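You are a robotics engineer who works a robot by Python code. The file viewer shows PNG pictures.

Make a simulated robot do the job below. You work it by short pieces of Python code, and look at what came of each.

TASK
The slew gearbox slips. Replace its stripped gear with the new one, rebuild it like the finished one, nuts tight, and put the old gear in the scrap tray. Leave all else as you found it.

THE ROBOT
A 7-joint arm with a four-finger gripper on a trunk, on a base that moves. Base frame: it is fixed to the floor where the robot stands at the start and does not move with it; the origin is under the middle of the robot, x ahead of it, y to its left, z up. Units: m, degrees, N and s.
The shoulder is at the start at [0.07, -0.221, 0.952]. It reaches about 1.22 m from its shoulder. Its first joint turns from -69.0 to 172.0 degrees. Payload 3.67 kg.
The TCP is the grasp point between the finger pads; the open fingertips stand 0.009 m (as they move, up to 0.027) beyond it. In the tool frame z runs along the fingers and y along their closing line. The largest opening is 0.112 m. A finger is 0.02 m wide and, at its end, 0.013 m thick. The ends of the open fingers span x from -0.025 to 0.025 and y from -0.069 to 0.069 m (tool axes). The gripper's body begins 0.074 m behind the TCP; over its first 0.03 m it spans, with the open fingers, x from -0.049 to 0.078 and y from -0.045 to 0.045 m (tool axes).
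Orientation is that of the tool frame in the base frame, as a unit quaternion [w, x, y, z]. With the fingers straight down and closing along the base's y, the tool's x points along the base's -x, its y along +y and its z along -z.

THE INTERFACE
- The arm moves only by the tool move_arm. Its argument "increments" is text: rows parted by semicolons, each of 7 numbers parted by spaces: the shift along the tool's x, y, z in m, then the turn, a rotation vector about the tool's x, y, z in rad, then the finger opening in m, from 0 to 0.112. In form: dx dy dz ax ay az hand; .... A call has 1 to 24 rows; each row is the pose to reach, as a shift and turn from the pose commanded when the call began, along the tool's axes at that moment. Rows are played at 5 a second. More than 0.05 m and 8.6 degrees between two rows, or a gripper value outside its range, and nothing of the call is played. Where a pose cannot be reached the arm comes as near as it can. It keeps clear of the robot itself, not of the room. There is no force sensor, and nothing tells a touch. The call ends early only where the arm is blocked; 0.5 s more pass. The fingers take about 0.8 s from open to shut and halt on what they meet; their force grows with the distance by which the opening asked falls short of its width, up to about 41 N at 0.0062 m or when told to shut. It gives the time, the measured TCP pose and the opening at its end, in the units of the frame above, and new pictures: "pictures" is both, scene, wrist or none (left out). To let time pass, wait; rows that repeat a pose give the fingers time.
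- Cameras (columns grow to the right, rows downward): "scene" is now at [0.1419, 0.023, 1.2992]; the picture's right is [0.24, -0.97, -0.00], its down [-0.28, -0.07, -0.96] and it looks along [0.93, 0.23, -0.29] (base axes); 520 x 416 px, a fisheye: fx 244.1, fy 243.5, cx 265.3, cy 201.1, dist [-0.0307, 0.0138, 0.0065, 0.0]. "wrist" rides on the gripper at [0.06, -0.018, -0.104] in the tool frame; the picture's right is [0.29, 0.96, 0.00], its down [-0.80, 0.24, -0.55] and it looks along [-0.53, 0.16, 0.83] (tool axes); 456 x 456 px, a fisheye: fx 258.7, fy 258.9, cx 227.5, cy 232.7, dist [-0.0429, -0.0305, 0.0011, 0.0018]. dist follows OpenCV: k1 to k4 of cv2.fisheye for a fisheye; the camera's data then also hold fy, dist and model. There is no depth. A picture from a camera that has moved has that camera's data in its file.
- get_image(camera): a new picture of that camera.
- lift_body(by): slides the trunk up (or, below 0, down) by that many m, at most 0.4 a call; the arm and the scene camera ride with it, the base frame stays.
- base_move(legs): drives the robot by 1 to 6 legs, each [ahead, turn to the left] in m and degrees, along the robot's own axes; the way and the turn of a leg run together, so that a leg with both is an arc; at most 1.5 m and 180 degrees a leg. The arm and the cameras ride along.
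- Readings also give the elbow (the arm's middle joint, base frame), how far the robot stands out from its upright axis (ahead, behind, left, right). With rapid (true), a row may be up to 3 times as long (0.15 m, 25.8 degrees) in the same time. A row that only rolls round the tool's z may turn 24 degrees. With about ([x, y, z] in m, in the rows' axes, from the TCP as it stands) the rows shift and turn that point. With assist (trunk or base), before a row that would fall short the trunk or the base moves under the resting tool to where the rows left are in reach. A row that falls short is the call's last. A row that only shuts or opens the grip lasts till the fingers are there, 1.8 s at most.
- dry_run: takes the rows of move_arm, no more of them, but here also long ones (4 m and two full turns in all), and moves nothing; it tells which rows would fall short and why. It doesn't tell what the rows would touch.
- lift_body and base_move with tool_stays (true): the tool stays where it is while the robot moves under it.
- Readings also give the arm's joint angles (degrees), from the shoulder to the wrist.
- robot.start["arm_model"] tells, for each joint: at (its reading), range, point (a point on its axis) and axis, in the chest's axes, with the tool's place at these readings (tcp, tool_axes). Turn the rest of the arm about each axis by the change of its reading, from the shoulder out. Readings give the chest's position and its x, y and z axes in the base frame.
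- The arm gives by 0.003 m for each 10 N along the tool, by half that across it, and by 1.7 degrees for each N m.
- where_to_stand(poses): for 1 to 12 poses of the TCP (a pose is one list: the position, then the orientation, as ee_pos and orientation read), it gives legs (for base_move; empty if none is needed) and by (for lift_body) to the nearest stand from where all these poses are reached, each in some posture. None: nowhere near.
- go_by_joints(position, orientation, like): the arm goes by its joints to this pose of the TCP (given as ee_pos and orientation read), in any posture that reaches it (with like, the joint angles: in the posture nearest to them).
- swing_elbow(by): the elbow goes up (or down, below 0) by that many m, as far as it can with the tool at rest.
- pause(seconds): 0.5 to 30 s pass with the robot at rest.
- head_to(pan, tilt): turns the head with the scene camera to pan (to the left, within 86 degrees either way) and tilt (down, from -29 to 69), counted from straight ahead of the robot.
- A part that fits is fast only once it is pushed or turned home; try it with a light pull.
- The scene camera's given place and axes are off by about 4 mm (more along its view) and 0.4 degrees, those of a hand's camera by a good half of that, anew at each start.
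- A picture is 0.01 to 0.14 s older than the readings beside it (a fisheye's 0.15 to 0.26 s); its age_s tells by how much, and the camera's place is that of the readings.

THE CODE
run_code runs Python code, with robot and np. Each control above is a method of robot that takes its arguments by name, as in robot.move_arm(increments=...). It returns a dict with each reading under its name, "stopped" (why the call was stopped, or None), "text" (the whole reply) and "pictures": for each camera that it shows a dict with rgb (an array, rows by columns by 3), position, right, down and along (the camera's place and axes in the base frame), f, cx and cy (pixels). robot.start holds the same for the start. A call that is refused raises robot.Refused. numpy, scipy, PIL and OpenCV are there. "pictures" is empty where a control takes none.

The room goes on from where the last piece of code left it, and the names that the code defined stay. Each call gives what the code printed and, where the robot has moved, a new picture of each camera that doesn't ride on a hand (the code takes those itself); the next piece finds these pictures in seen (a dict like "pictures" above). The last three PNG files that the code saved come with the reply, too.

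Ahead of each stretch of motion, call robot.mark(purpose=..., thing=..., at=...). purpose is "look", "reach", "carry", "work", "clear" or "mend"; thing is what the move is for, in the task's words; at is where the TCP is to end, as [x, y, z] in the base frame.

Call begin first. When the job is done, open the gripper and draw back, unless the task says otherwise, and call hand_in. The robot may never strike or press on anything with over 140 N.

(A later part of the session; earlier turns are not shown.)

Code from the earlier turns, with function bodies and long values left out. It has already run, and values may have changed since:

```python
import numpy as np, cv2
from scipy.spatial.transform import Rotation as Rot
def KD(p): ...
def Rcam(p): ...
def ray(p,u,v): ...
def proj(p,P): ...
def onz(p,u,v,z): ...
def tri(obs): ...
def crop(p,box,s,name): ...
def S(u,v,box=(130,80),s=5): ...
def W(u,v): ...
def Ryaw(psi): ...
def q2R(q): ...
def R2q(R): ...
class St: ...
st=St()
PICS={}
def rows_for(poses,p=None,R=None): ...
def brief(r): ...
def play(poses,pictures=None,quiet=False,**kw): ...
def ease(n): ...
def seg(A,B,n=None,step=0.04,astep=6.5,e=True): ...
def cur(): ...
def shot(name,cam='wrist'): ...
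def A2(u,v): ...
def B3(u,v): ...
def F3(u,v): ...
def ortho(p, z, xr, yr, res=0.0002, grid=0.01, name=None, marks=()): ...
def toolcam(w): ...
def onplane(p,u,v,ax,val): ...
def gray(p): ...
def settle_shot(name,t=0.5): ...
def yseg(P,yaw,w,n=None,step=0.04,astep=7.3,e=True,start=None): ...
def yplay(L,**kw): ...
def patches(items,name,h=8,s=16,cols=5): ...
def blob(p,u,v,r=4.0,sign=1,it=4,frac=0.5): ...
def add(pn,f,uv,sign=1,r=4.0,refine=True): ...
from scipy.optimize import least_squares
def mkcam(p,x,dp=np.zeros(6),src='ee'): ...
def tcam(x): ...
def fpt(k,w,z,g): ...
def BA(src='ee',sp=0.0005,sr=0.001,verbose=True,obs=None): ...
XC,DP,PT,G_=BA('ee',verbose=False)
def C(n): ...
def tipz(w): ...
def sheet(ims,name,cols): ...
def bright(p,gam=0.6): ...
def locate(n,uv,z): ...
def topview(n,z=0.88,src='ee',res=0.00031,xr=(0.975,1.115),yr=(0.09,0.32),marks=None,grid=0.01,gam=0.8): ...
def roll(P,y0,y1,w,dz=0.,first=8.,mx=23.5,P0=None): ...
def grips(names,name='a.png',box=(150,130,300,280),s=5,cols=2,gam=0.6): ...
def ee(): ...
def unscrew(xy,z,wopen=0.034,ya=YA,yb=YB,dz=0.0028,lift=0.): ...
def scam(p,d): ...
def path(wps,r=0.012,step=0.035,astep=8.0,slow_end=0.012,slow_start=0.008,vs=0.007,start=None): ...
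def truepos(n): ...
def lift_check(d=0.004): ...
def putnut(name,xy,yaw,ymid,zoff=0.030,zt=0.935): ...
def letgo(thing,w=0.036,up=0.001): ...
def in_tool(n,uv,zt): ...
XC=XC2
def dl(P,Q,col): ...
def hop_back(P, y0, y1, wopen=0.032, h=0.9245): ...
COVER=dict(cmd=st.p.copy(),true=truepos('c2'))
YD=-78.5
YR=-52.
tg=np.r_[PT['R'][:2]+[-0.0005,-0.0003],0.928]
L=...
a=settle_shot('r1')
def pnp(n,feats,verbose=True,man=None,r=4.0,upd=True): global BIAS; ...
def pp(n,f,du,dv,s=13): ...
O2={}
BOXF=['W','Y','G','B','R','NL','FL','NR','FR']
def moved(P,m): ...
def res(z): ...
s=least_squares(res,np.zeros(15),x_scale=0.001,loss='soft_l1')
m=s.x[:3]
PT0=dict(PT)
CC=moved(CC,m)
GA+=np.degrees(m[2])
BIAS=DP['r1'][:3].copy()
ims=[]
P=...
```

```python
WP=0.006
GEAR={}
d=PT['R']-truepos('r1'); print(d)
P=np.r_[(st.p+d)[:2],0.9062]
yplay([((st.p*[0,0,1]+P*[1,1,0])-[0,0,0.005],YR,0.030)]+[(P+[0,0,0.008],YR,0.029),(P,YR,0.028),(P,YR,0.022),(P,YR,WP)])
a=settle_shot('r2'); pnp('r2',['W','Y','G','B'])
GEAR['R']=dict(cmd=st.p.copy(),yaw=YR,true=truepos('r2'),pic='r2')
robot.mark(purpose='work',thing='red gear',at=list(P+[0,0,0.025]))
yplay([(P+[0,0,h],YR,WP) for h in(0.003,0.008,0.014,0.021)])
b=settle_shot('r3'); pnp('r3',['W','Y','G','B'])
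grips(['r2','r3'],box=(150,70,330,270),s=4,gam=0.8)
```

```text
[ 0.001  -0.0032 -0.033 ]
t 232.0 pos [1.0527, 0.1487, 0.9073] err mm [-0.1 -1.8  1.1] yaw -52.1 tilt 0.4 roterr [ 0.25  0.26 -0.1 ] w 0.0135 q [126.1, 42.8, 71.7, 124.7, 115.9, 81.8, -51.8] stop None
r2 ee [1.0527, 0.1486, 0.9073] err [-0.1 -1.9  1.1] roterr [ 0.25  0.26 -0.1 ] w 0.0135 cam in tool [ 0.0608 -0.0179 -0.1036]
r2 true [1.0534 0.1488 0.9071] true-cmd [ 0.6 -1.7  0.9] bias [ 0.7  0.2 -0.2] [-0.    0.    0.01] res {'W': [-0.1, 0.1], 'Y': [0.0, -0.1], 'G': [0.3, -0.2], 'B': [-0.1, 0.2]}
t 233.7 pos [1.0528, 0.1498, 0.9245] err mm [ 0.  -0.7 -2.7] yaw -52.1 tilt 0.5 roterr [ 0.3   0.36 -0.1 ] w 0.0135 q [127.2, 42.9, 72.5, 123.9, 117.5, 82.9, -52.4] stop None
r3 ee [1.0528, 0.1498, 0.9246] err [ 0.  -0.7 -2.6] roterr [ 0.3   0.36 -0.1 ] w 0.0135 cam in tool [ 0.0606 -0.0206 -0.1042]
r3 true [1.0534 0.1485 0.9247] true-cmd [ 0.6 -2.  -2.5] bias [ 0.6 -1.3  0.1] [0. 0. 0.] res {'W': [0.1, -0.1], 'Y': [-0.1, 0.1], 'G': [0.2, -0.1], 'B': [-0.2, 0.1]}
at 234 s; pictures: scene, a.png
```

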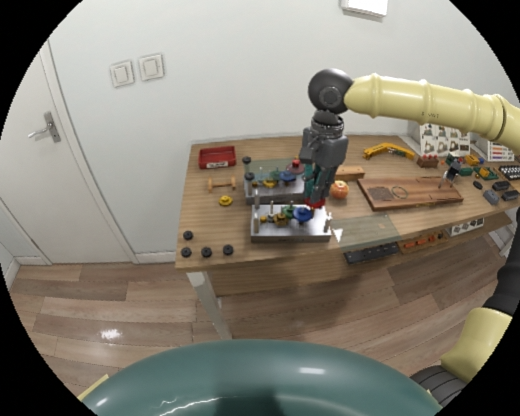

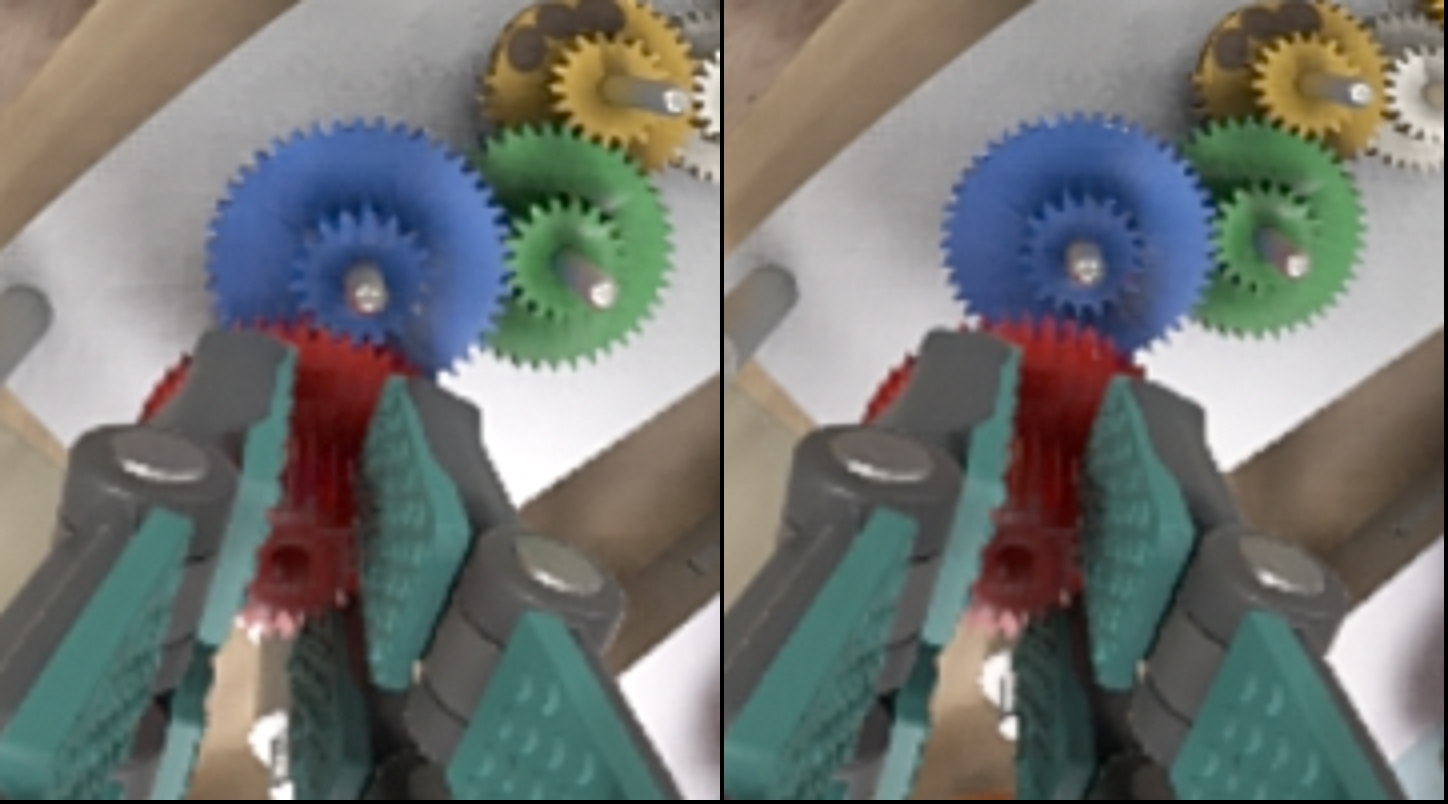

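```python
PT['Rpin']=np.r_[(PT['R'][:2]+GEAR['R']['true'][:2])/2,0.8835]
def clear(f,yaw,wopen=0.025,ox=0.):
    R=Ryaw(yaw); out=[]
    for g in('W','Y','G','B','Rpin','NL','FL','NR','FR'):
        if g==f: continue
        t=R.T@(PT[g]-PT[f]); x,y=abs(t[0]+ox),abs(t[1])
        dx=max(0.005-x,x-0.025,0); dy=max(0.0067-y,y-wopen/2-0.013,0)
        out.append(np.hypot(dx,dy)-(0.0055 if len(g)==2 else 0.002))
    return min(out)
for f in('B','G','Y'):
    ys=np.arange(-180,1,1.); c=np.array([clear(f,y) for y in ys])
    print(f,[(ys[i],round(c[i]*1000,1)) for i in range(1,len(ys)-1) if c[i]>c[i-1] and c[i]>=c[i+1]])
    for ox in(0.015,-0.015):
        ys=np.arange(-180,1,1.); c=np.array([clear(f,y,0.028,ox) for y in ys]); print('  off',ox,ys[c.argmax()],round(c.max()*1000,1))
def putgear(name,xy,yaw,zbot,zt=0.947):
    x,y=xy; zs=0.7993+GEAR[name]['true'][2]-zbot
    robot.mark(purpose='carry',thing={'R':'red','B':'blue','G':'green'}[name]+' gear',at=[x,y,zs])
    L=path([(np.r_[st.p[:2],zt+0.004],st.yaw,WP),([x,y,zt],yaw,WP),([x,y,zs],yaw,WP)],r=[0.015,0.03],slow_start=0.002,slow_end=0.008)
    print(len(L)); yplay(L); GEAR[name].update(down=st.p.copy(),downyaw=yaw)
putgear('R',(1.10,0.465),-52,0.869)
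a=settle_shot('r4'); crop(bright(a,0.8),(0,0,456,400),3,'a.png')
```

```text
B [(np.float64(-126.0), np.float64(5.5)), (np.float64(-90.0), np.float64(-0.3)), (np.float64(-32.0), np.float64(5.3))]
  off 0.015 -175.0 6.7
  off -0.015 0.0 4.4
G [(np.float64(-139.0), np.float64(2.9)), (np.float64(-45.0), np.float64(3.0))]
  off 0.015 0.0 4.4
  off -0.015 -178.0 5.3
Y [(np.float64(-130.0), np.float64(1.1)), (np.float64(-36.0), np.float64(1.1))]
  off 0.015 -175.0 4.1
  off -0.015 -65.0 2.9
16
t 237.7 pos [1.1006, 0.4612, 0.8419] err mm [ 0.6 -3.8  4.5] yaw -52.1 tilt 0.4 roterr [ 0.05  0.36 -0.1 ] w 0.0135 q [118.1, 6.0, 72.5, 99.9, 116.7, 72.9, -42.1] stop None
r4 ee [1.1006, 0.4612, 0.8419] err [ 0.6 -3.8  4.5] roterr [ 0.05  0.36 -0.1 ] w 0.0135 cam in tool [ 0.0607 -0.0197 -0.1027]
at 238 s; pictures: scene, a.png
```

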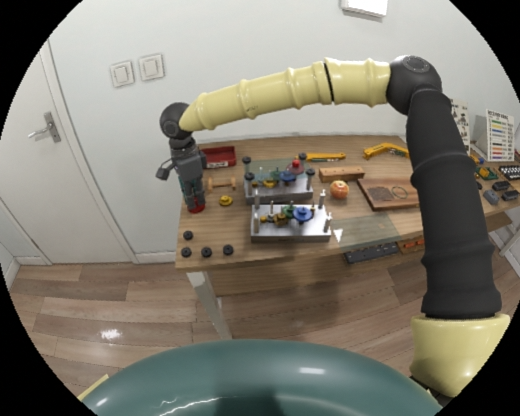

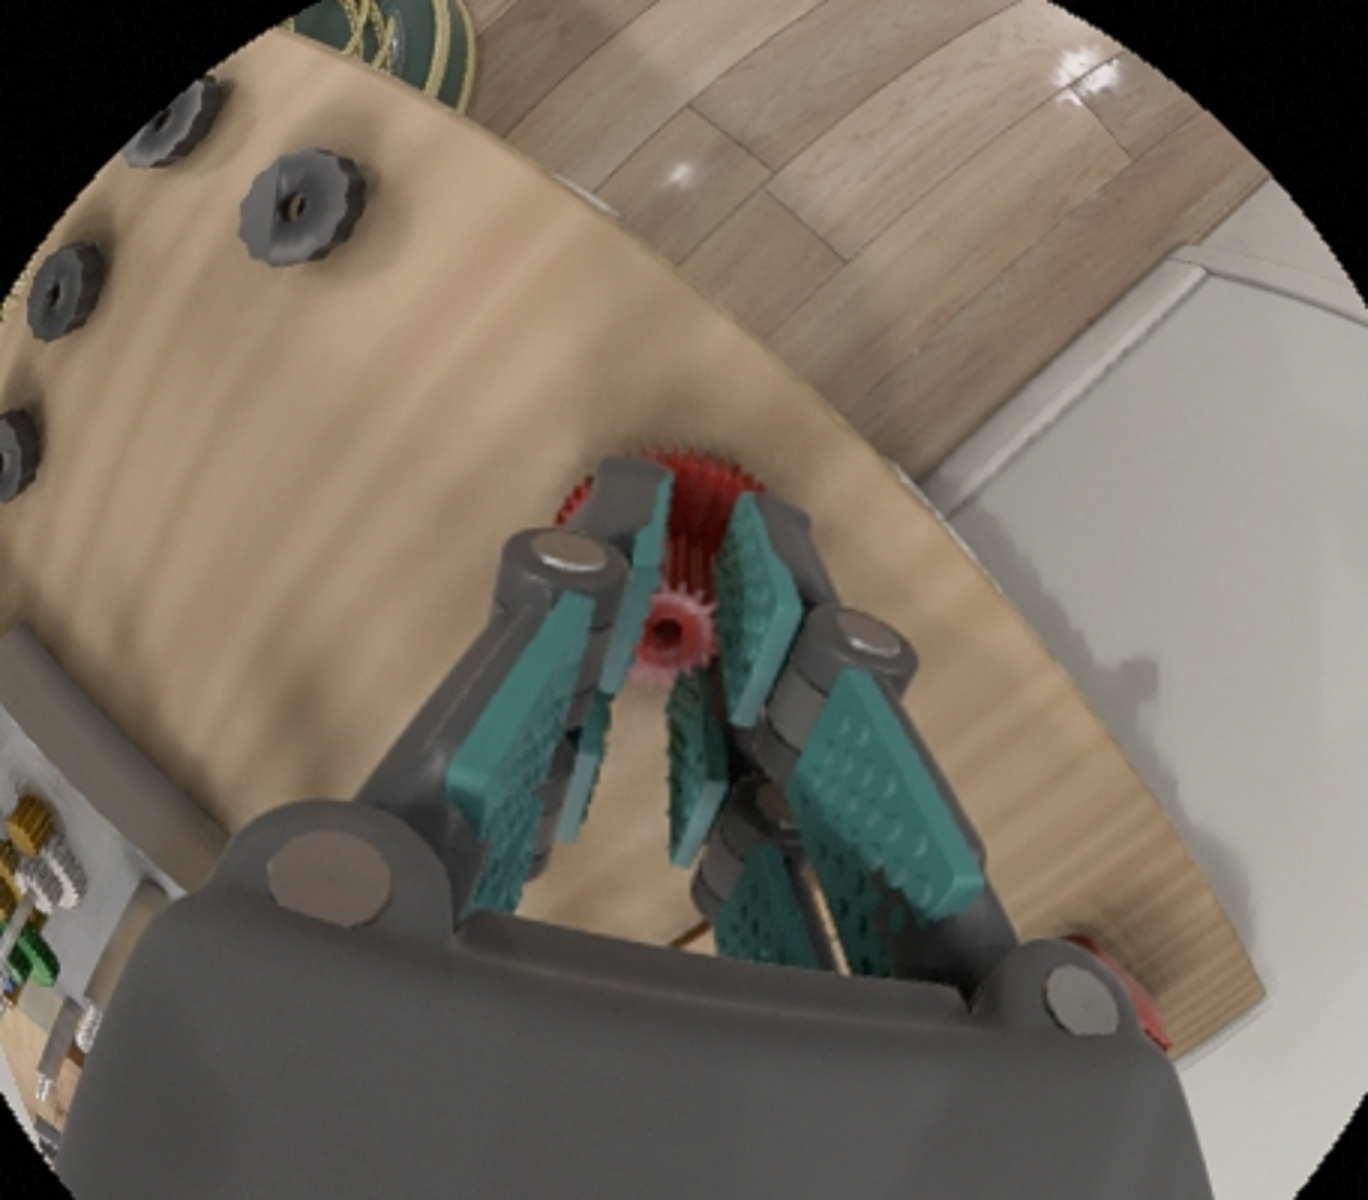

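```python
GEAR['R']['down_ee']=ee()
robot.mark(purpose='clear',thing='red gear',at=list(st.p+[0,0,0.05]))
P=st.p+[0,-0.001,0.0035]
yplay([(P,st.yaw,WP),(P,st.yaw,0.022),(P,st.yaw,0.029)],quiet=True)
YBl=-32.
tg=np.r_[PT['B'][:2]+[-0.0005,0.0015],0.918]
robot.mark(purpose='reach',thing='blue gear',at=list(np.r_[tg[:2],0.893]))
L=path([(np.r_[st.p[:2],0.945],st.yaw,0.029),(tg+[0,0,0.022],YBl,0.026),(tg,YBl,0.026)],r=[0.035,0.012],slow_start=0.015,slow_end=0.002)
print(len(L)); yplay(L)
a=settle_shot('b1'); pnp('b1',['W','Y','G','B']); crop(bright(a,0.8),(100,30,400,280),5,'a.png')
```

```text
16
t 243.0 pos [1.0307, 0.1758, 0.9177] err mm [-0.6 -1.9 -0.3] yaw -32.2 tilt 0.2 roterr [ 0.22 -0.06 -0.16] w 0.0265 q [124.3, 40.9, 76.4, 126.1, 116.4, 83.0, -67.0] stop None
b1 ee [1.0307, 0.1761, 0.9179] err [-0.6 -1.6 -0.1] roterr [ 0.22 -0.06 -0.16] w 0.0265 cam in tool [ 0.0611 -0.0201 -0.1039]
b1 true [1.0305 0.1753 0.9176] true-cmd [-0.8 -2.4 -0.4] bias [-0.2 -0.8 -0.3] [ 0.01 -0.   -0.01] res {'W': [0.2, 0.2], 'Y': [-0.6, 0.0], 'G': [-2.6, -2.0], 'B': [0.0, -0.9]}
at 243 s; pictures: scene, a.png
```

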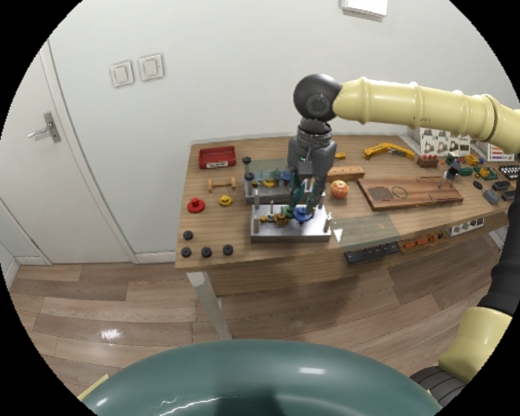

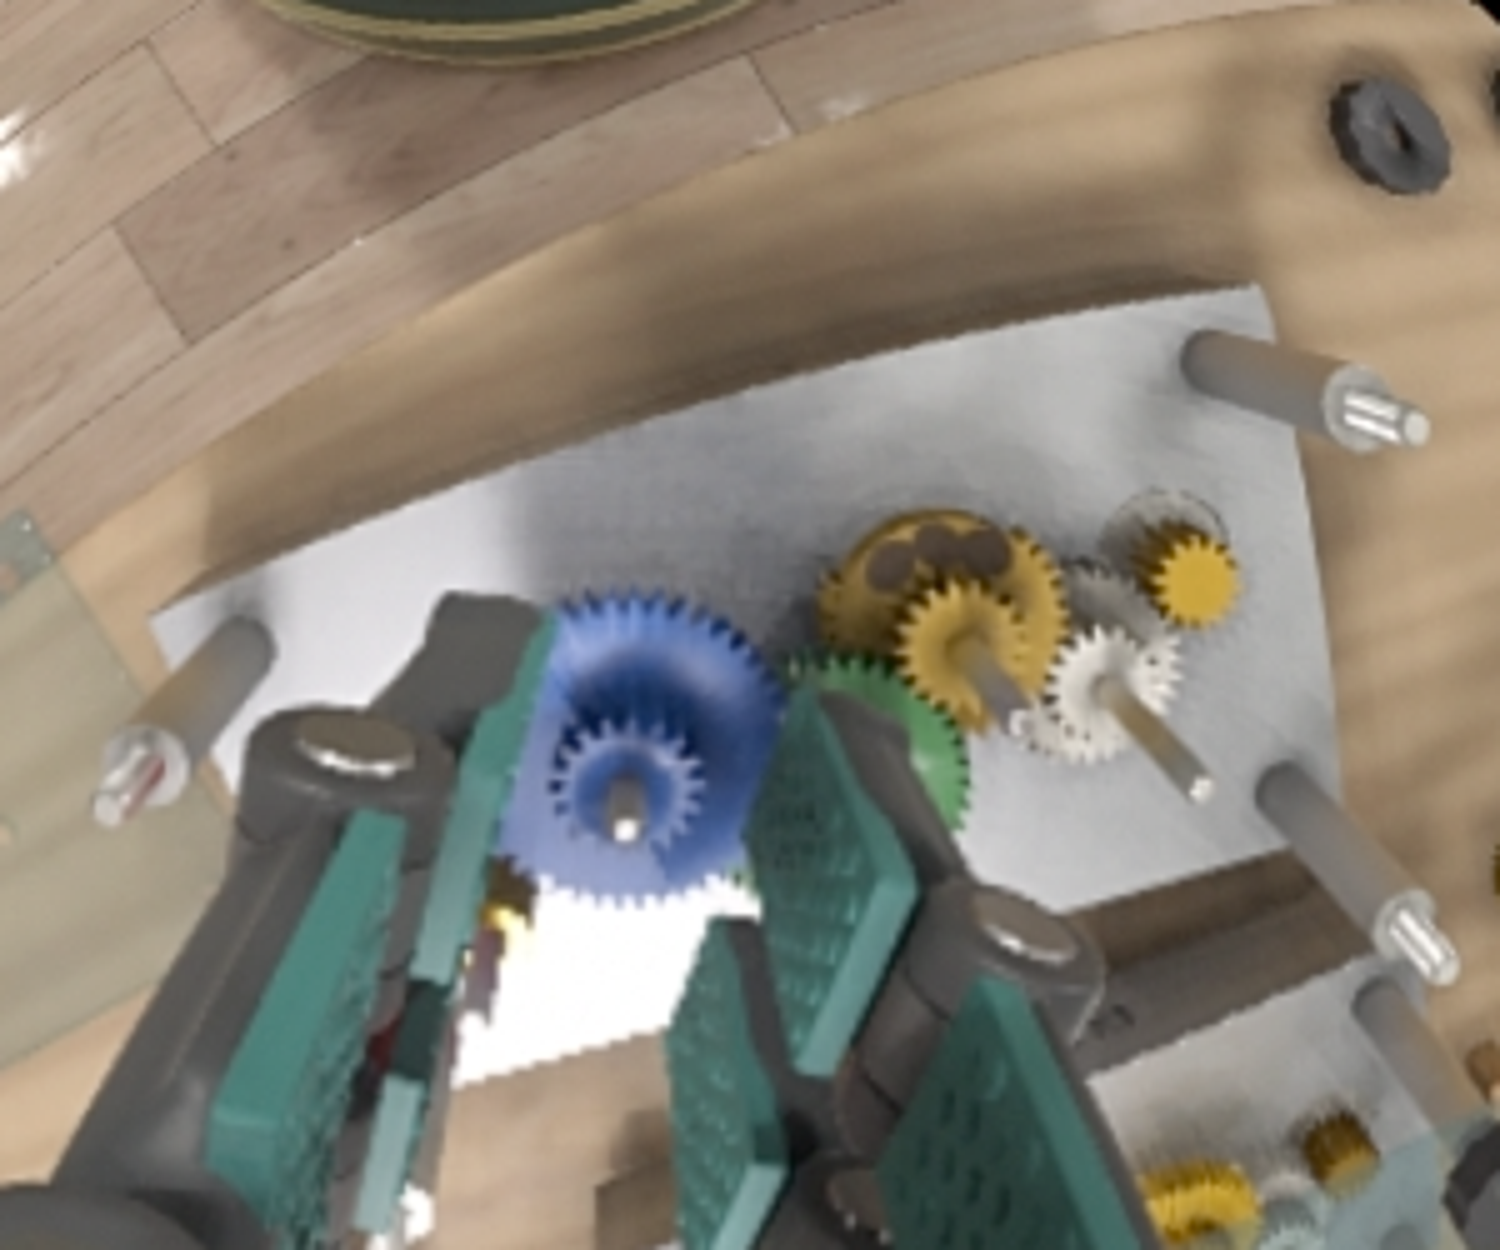

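```python
def M(box,s,**kw): return {k:S(v[0],v[1],box,s) for k,v in kw.items()}
pnp('b1',[],man=M((100,30),5,W=(1202,787),Y=(1020,722),B=(625,822),NL=(1415,427),FL=(1443,967),NR=(105,807)))
d=PT['B']-truepos('b1'); print(d)
P=np.r_[(st.p+d)[:2],0.8928]
yplay([(P+[0,0,0.019],YBl,0.026),(P+[0,0,0.009],YBl,0.026),(P,YBl,0.026),(P,YBl,0.020),(P,YBl,WP)])
a=settle_shot('b2'); crop(bright(a,0.8),(100,30,400,280),5,'a.png')
patches([(f,a,proj(mkcam(a,XC,np.r_[BIAS,0,0,0]),PT[f])) for f in('W','Y','B','NL','FL','NR')],'b.png',h=10,s=11,cols=6)
```

```text
b1 true [1.0308 0.1753 0.9178] true-cmd [-0.5 -2.3 -0.2] bias [ 0.1 -0.8 -0.1] [ 0.01 -0.01  0.01] res {'W': [-0.1, 0.1], 'Y': [-0.0, -0.5], 'B': [-0.1, 0.3], 'NL': [-0.0, -0.3], 'FL': [0.7, 0.9], 'NR': [0.5, -0.0]}
[ 0.001   0.0008 -0.0348]
t 245.6 pos [1.0307, 0.1772, 0.8927] err mm [-1.6 -1.3 -0.1] yaw -32.2 tilt 0.4 roterr [ 0.3  -0.2  -0.16] w 0.0137 q [123.0, 40.7, 75.0, 127.3, 114.1, 81.2, -66.0] stop None
b2 ee [1.0307, 0.1772, 0.8927] err [-1.6 -1.3 -0.1] roterr [ 0.3  -0.2  -0.16] w 0.0137 cam in tool [ 0.0608 -0.0214 -0.1061]
at 246 s; pictures: scene, a.png, b.png
```

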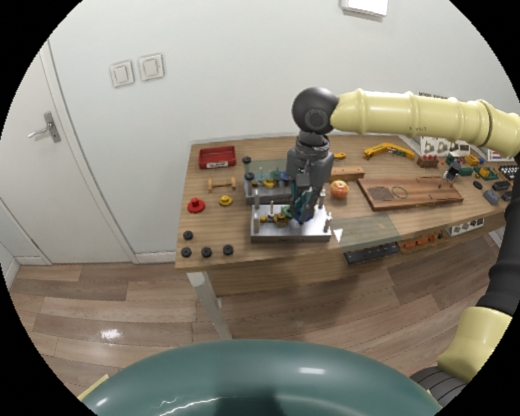

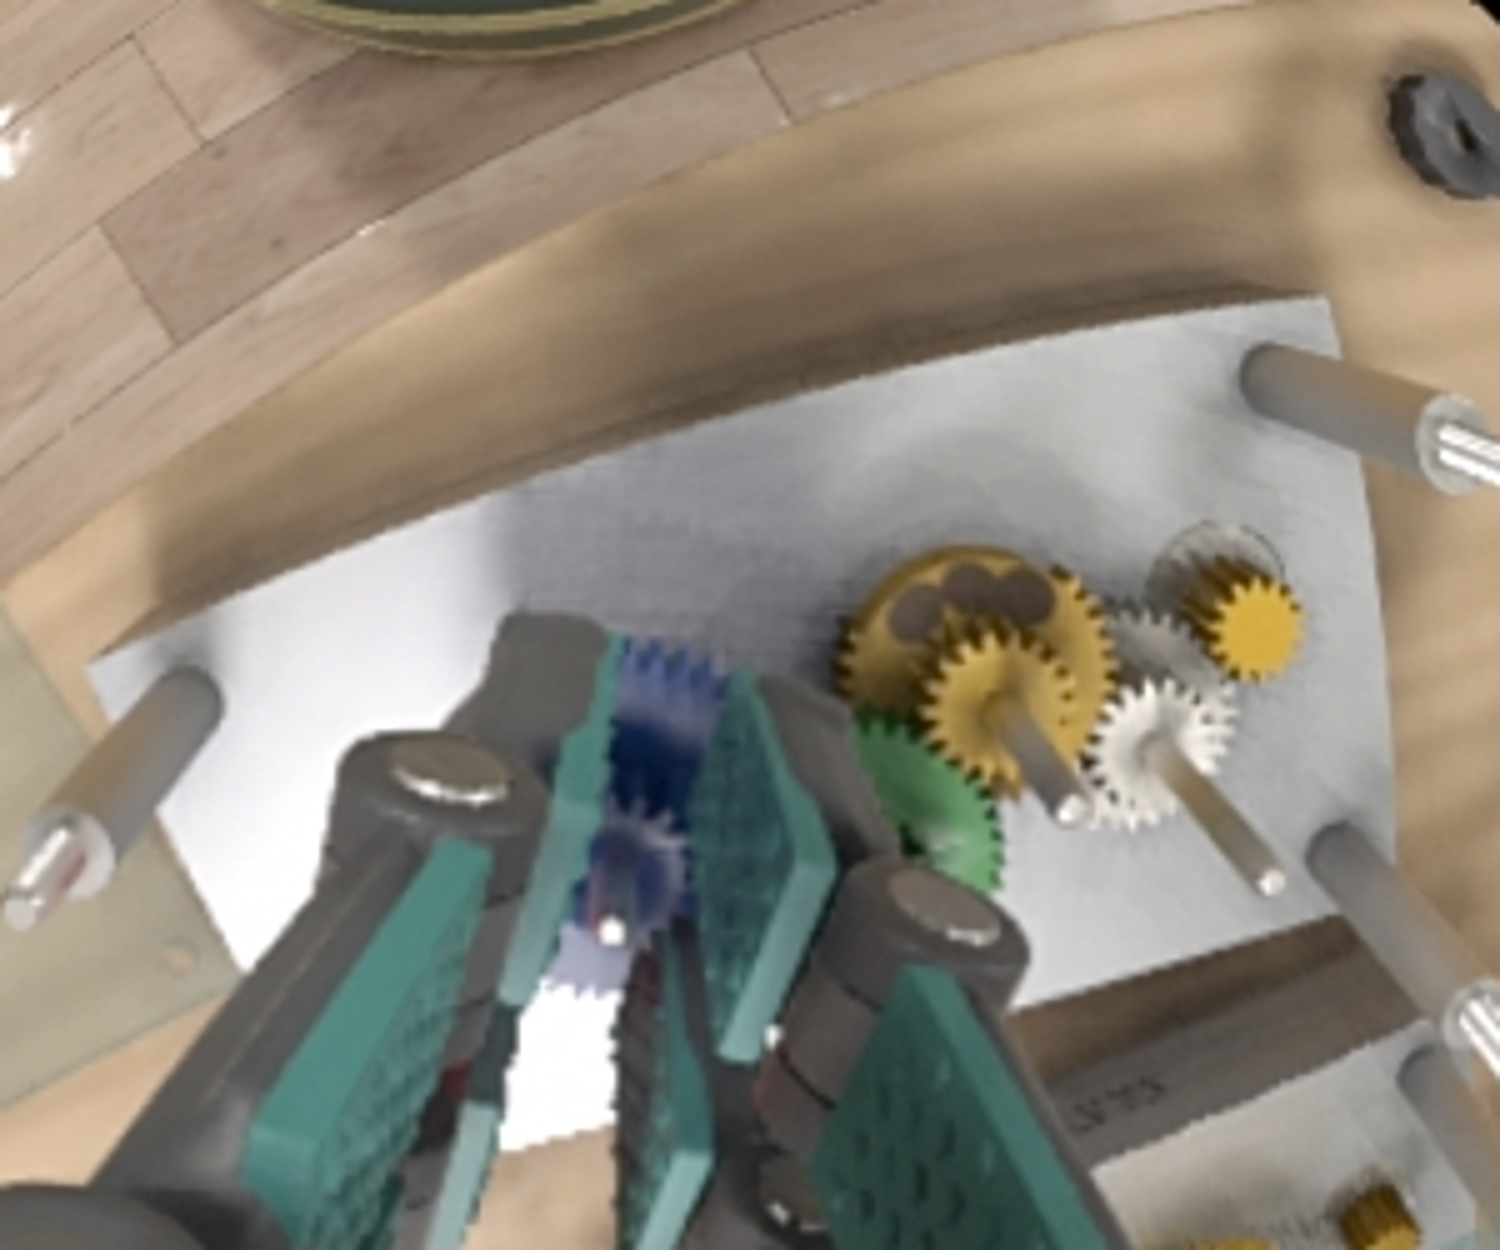

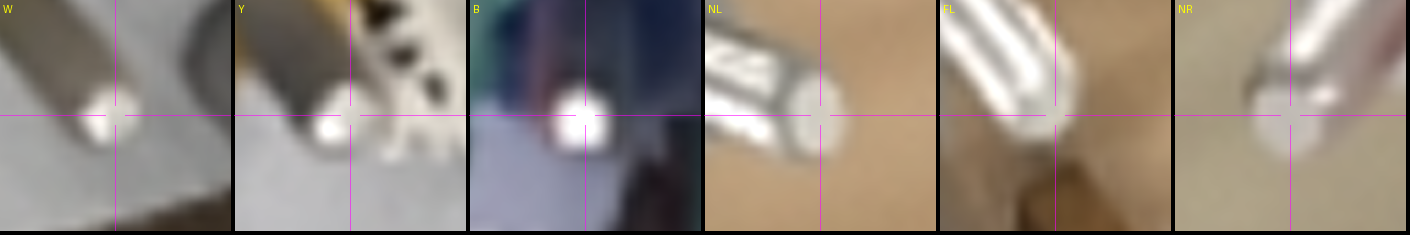

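```python
def MP(n,s=11,**kw):
    c=mkcam(PICS[n],XC,np.r_[BIAS,0,0,0]); return {f:tuple(proj(c,PT[f])+np.array(v)/s) for f,v in kw.items()}
pnp('b2',[],man=MP('b2',W=(-4,0),Y=(-4,0),B=(-3,2),NL=(-2,0),NR=(-3,6)))
GEAR['B']=dict(cmd=st.p.copy(),yaw=YBl,true=truepos('b2'),pic='b2')
robot.mark(purpose='work',thing='blue gear',at=list(P+[0,0,0.035]))
yplay([(P+[0,0,h],YBl,WP) for h in(0.003,0.009,0.017,0.026,0.035)])
b=settle_shot('b3'); grips(['b2','b3'],box=(150,90,380,270),s=3,gam=0.8)
if st.p[2]-ee()[2]<0.004:
    putgear('B',(1.045,0.428),-32,0.856)
    a=settle_shot('b4'); GEAR['B']['down_ee']=ee(); crop(bright(a,0.8),(0,0,456,400),3,'b.png')
```

```text
b2 true [1.0307 0.1766 0.8925] true-cmd [-1.6 -1.9 -0.3] bias [ 0.  -0.6 -0.2] [ 0.01 -0.01 -0.03] res {'W': [0.1, 0.1], 'Y': [0.0, 0.1], 'B': [-0.1, -0.0], 'NL': [-0.1, -0.0], 'NR': [0.0, -0.3]}
t 247.5 pos [1.0328, 0.178, 0.9269] err mm [ 0.5 -0.5 -0.9] yaw -32.2 tilt 0.2 roterr [ 0.22 -0.06 -0.16] w 0.013 q [125.1, 40.6, 76.6, 125.4, 117.3, 83.4, -67.4] stop None
b3 ee [1.0329, 0.1775, 0.9267] err [ 0.6 -1.  -1.1] roterr [ 0.22 -0.06 -0.16] w 0.013 cam in tool [ 0.0605 -0.0202 -0.104 ]
14
t 251.0 pos [1.0436, 0.4259, 0.8354] err mm [-1.4 -2.1 -0.4] yaw -32.2 tilt 0.2 roterr [ 0.14  0.08 -0.16] w 0.013 q [117.9, 10.5, 75.0, 110.2, 113.6, 72.6, -55.0] stop None
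b4 ee [1.0435, 0.426, 0.8354] err [-1.5 -2.  -0.4] roterr [ 0.03  0.11 -0.16] w 0.013 cam in tool [ 0.0606 -0.0188 -0.1055]
at 252 s; pictures: scene, a.png, b.png
```

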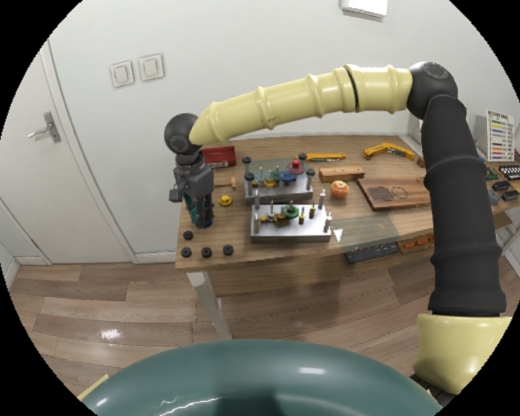

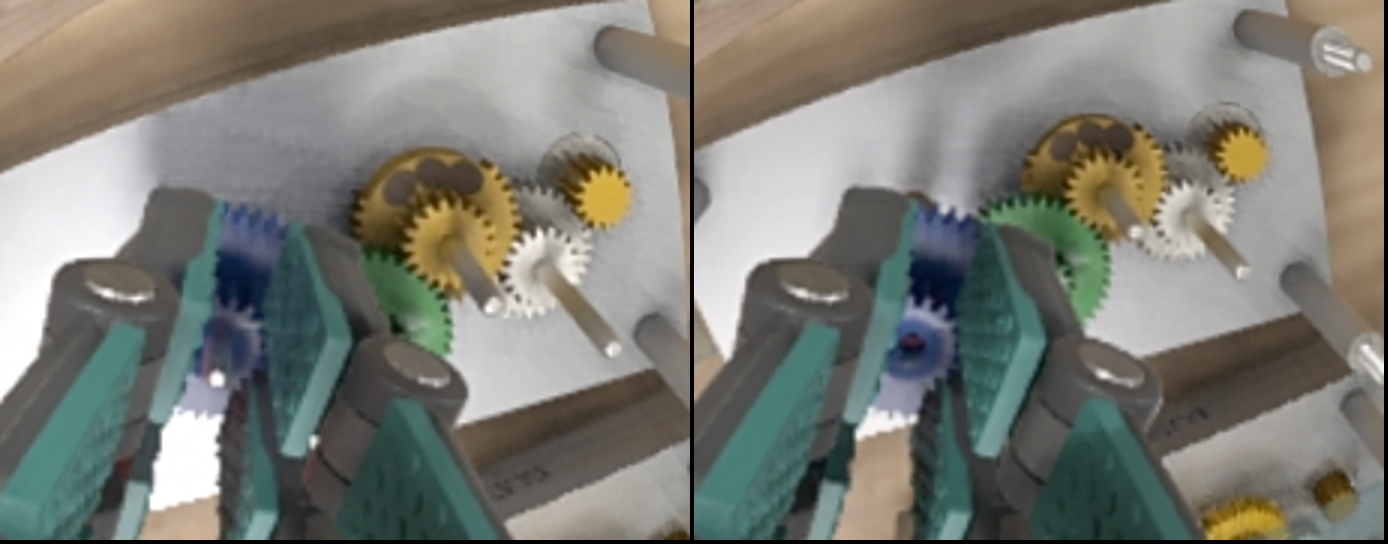

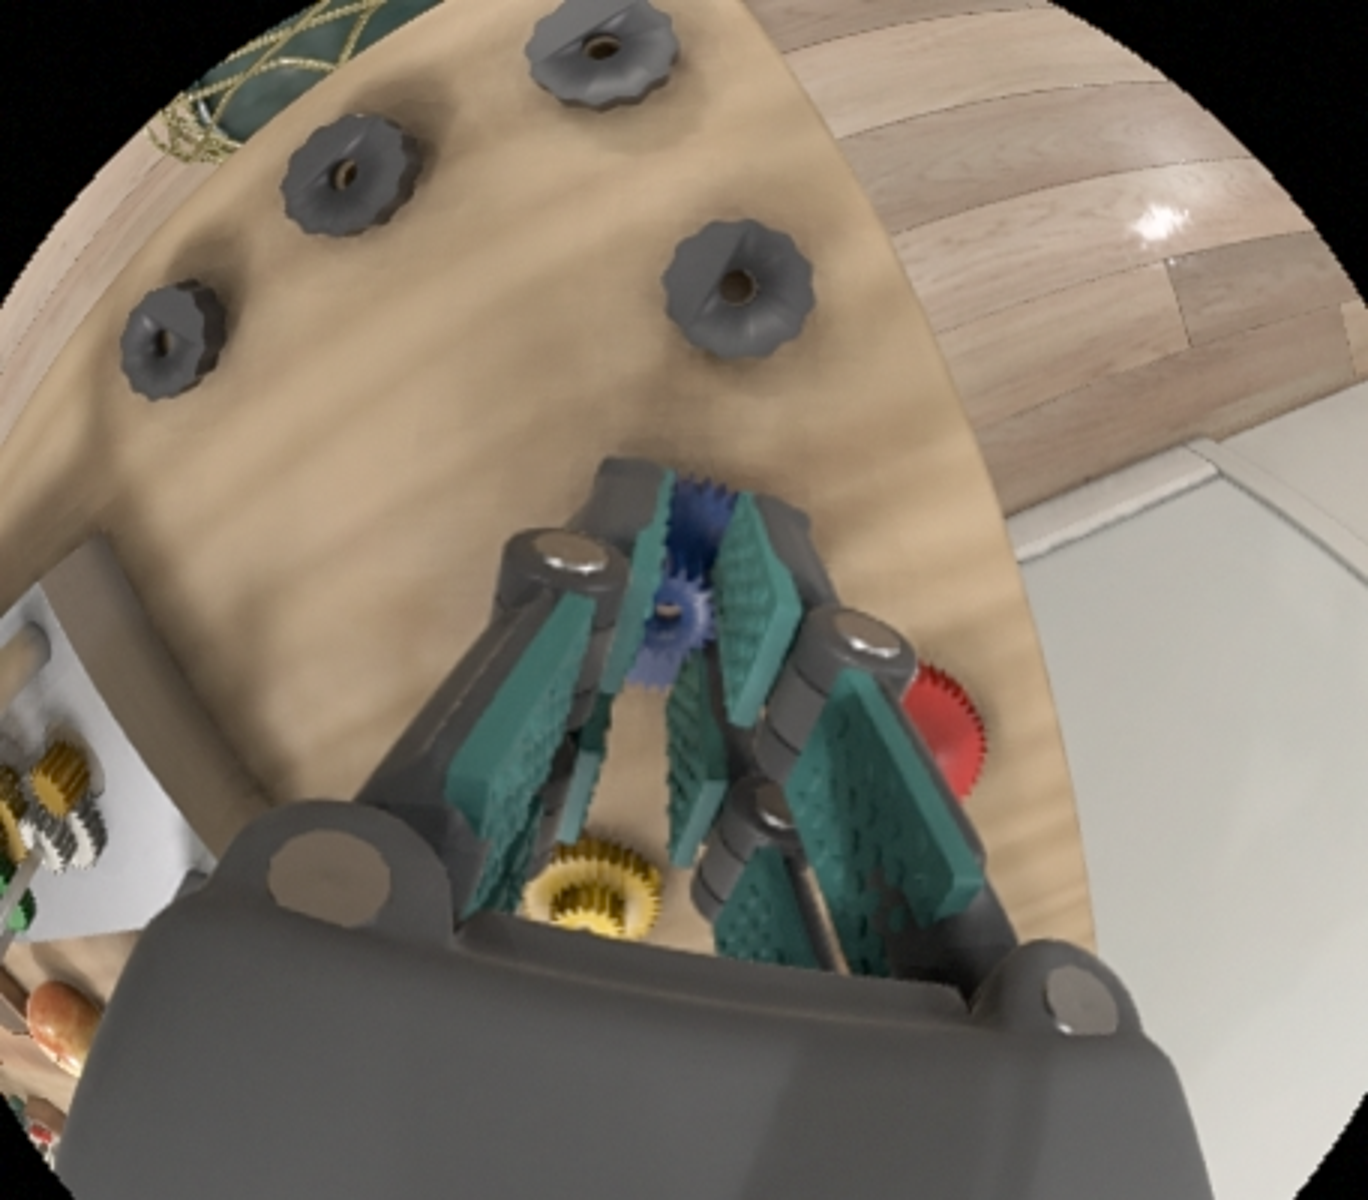

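```python
P=st.p+[0,0,-0.0018]
yplay([(P,st.yaw,WP),(P,st.yaw,WP)]); GEAR['B'].update(down=P.copy(),down_ee=ee())
robot.mark(purpose='clear',thing='blue gear',at=list(st.p+[0,0,0.05]))
yplay([(P,st.yaw,0.022),(P,st.yaw,0.029)],quiet=True)
YG=-45.
tg=np.r_[PT['G'][:2]+[0.0005,0.002],0.916]
robot.mark(purpose='reach',thing='green gear',at=list(np.r_[tg[:2],0.883]))
L=path([(np.r_[st.p[:2],0.945],st.yaw,0.029),(tg+[0,0,0.024],YG,0.025),(tg,YG,0.025)],r=[0.035,0.012],slow_start=0.015,slow_end=0.002)
print(len(L)); yplay(L)
a=settle_shot('g1'); crop(bright(a,0.8),(100,30,400,280),5,'a.png')
def chk(n,fs,name='b.png'):
    patches([(f,PICS[n],proj(mkcam(PICS[n],XC,np.r_[BIAS,0,0,0]),PT[f])) for f in fs],name,h=10,s=11,cols=6)
chk('g1',('W','Y','G','B','NL','FL','NR','FR','Rpin'))
```

```text
t 252.0 pos [1.0436, 0.426, 0.8354] err mm [-1.4 -2.   1.4] yaw -32.2 tilt 0.3 roterr [ 0.17  0.19 -0.16] w 0.013 q [117.8, 10.5, 75.0, 110.2, 113.5, 72.5, -55.0] stop None
14
t 256.6 pos [1.049, 0.2041, 0.9139] err mm [ 0.3 -0.8 -2.1] yaw -44.9 tilt 0.1 roterr [-0.11  0.04  0.08] w 0.0251 q [125.4, 36.5, 73.7, 122.8, 116.9, 80.4, -54.7] stop None
g1 ee [1.049, 0.2041, 0.9142] err [ 0.3 -0.8 -1.8] roterr [-0.11  0.04  0.08] w 0.0251 cam in tool [ 0.0591 -0.0197 -0.1041]
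at 257 s; pictures: scene, a.png, b.png
```

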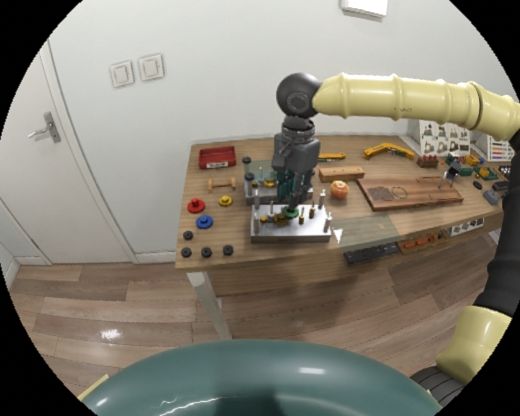

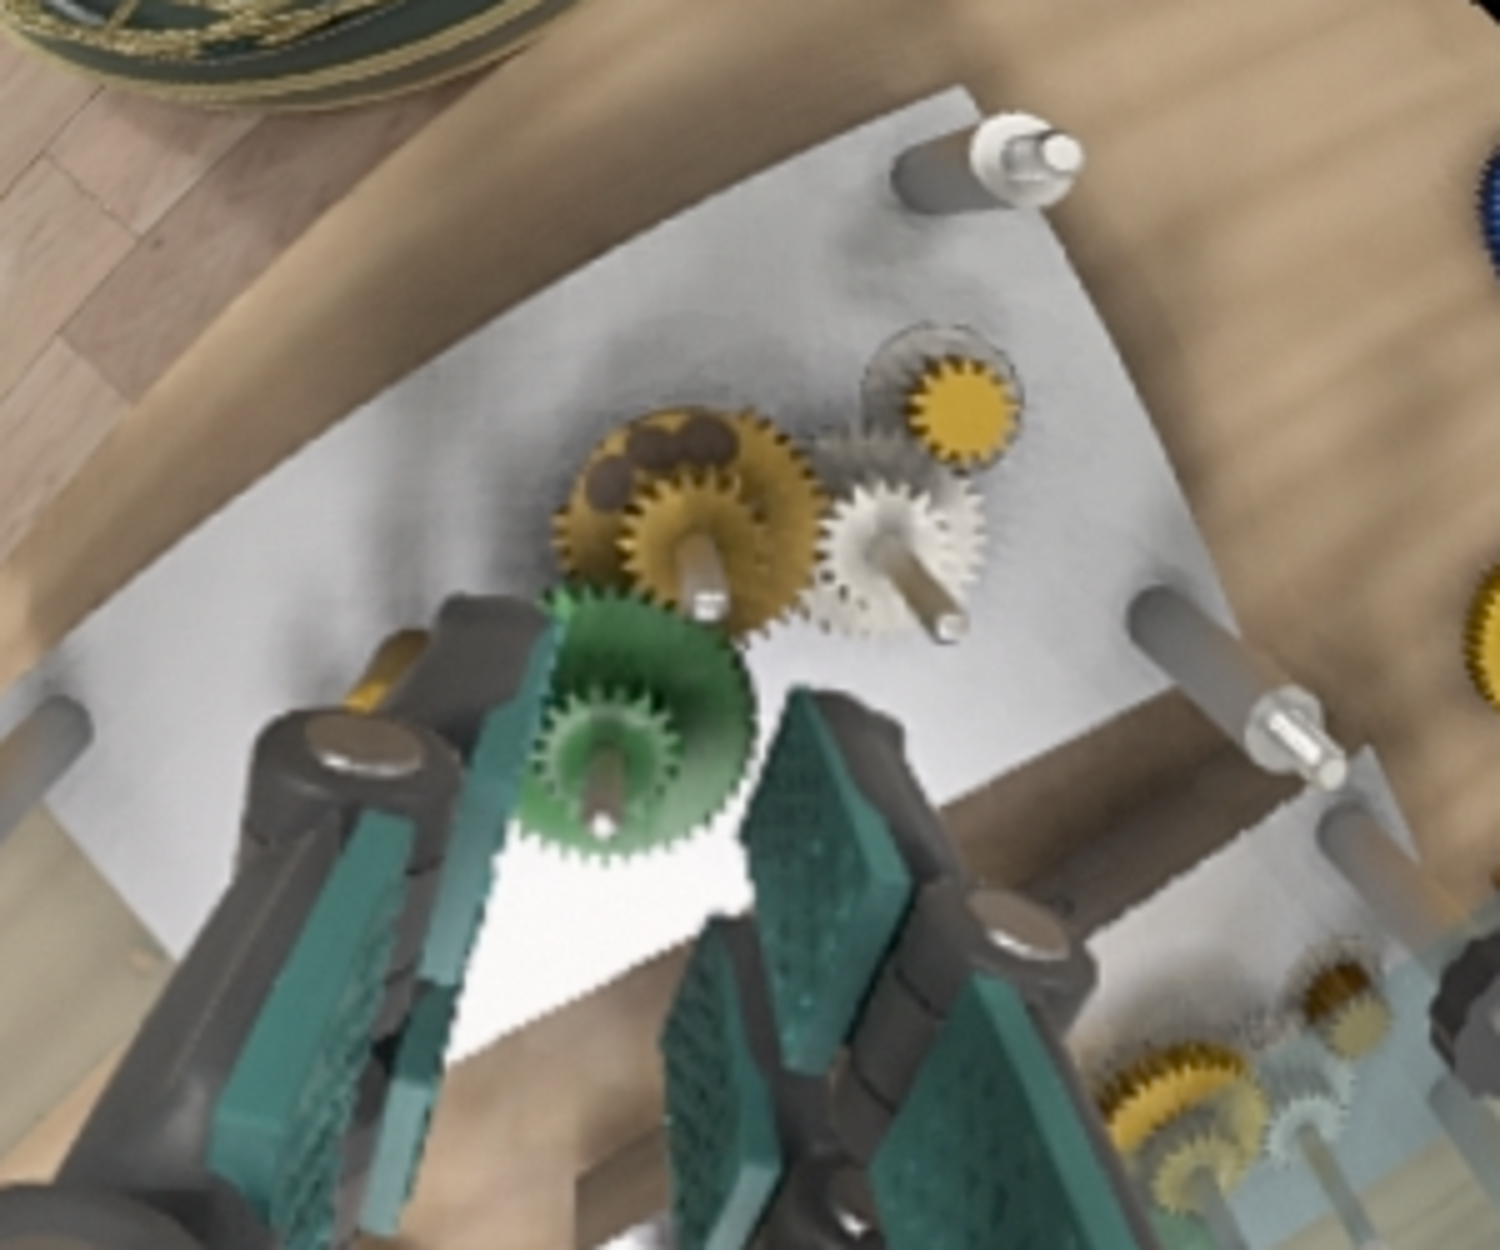

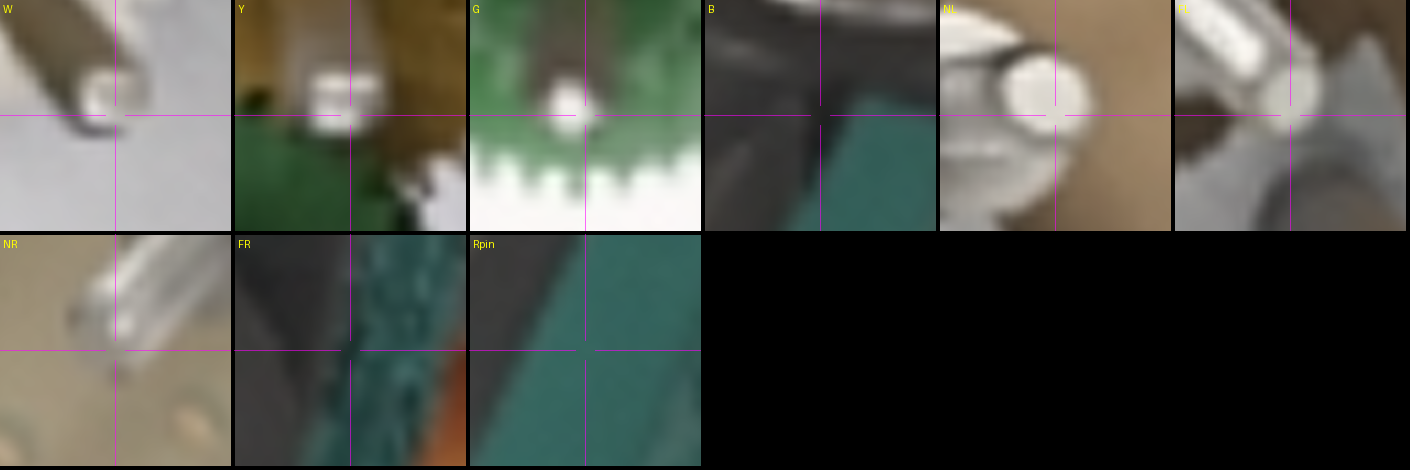

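```python
pnp('g1',[],man=MP('g1',W=(-6,-14),Y=(-6,-12),G=(-14,-9),NL=(-9,-19),FL=(0,-17),NR=(-16,-13)))
d=PT['G']-truepos('g1'); print(d)
P=np.r_[(st.p+d)[:2],0.8832]
yplay([(P+[0,0,0.029],YG,0.025),(P+[0,0,0.021],YG,0.025),(P+[0,0,0.010],YG,0.025),(P,YG,0.025)])
if ee()[2]-st.p[2]<0.0025:
    yplay([(P,YG,0.020),(P,YG,WP)])
a=settle_shot('g2'); crop(bright(a,0.8),(100,30,400,280),5,'a.png')
chk('g2',('W','Y','G','NL','FL','NR'))
```

```text
g1 true [1.0501 0.2036 0.9135] true-cmd [ 1.4 -1.3 -2.5] bias [ 1.1 -0.5 -0.7] [0. 0. 0.] res {'W': [-0.1, 0.0], 'Y': [-0.4, -0.2], 'G': [0.2, -0.1], 'NL': [0.1, -0.0], 'FL': [-0.1, 0.5], 'NR': [0.1, 0.5]}
[-0.0019 -0.0007 -0.0301]
t 258.3 pos [1.046, 0.2036, 0.8832] err mm [-0.8 -0.6  0. ] yaw -44.9 tilt 0.2 roterr [-0.21  0.09  0.08] w 0.0251 q [124.0, 36.4, 72.1, 124.5, 114.4, 78.3, -53.4] stop None
t 259.4 pos [1.0467, 0.2025, 0.8837] err mm [-0.1 -1.7  0.5] yaw -44.9 tilt 0.0 roterr [0.   0.   0.08] w 0.0131 q [123.9, 36.5, 72.1, 124.5, 114.3, 78.2, -53.4] stop None
g2 ee [1.0466, 0.2025, 0.8837] err [-0.2 -1.7  0.5] roterr [-0.04 -0.11  0.08] w 0.0131 cam in tool [ 0.0609 -0.0199 -0.1039]
at 260 s; pictures: scene, a.png, b.png
```

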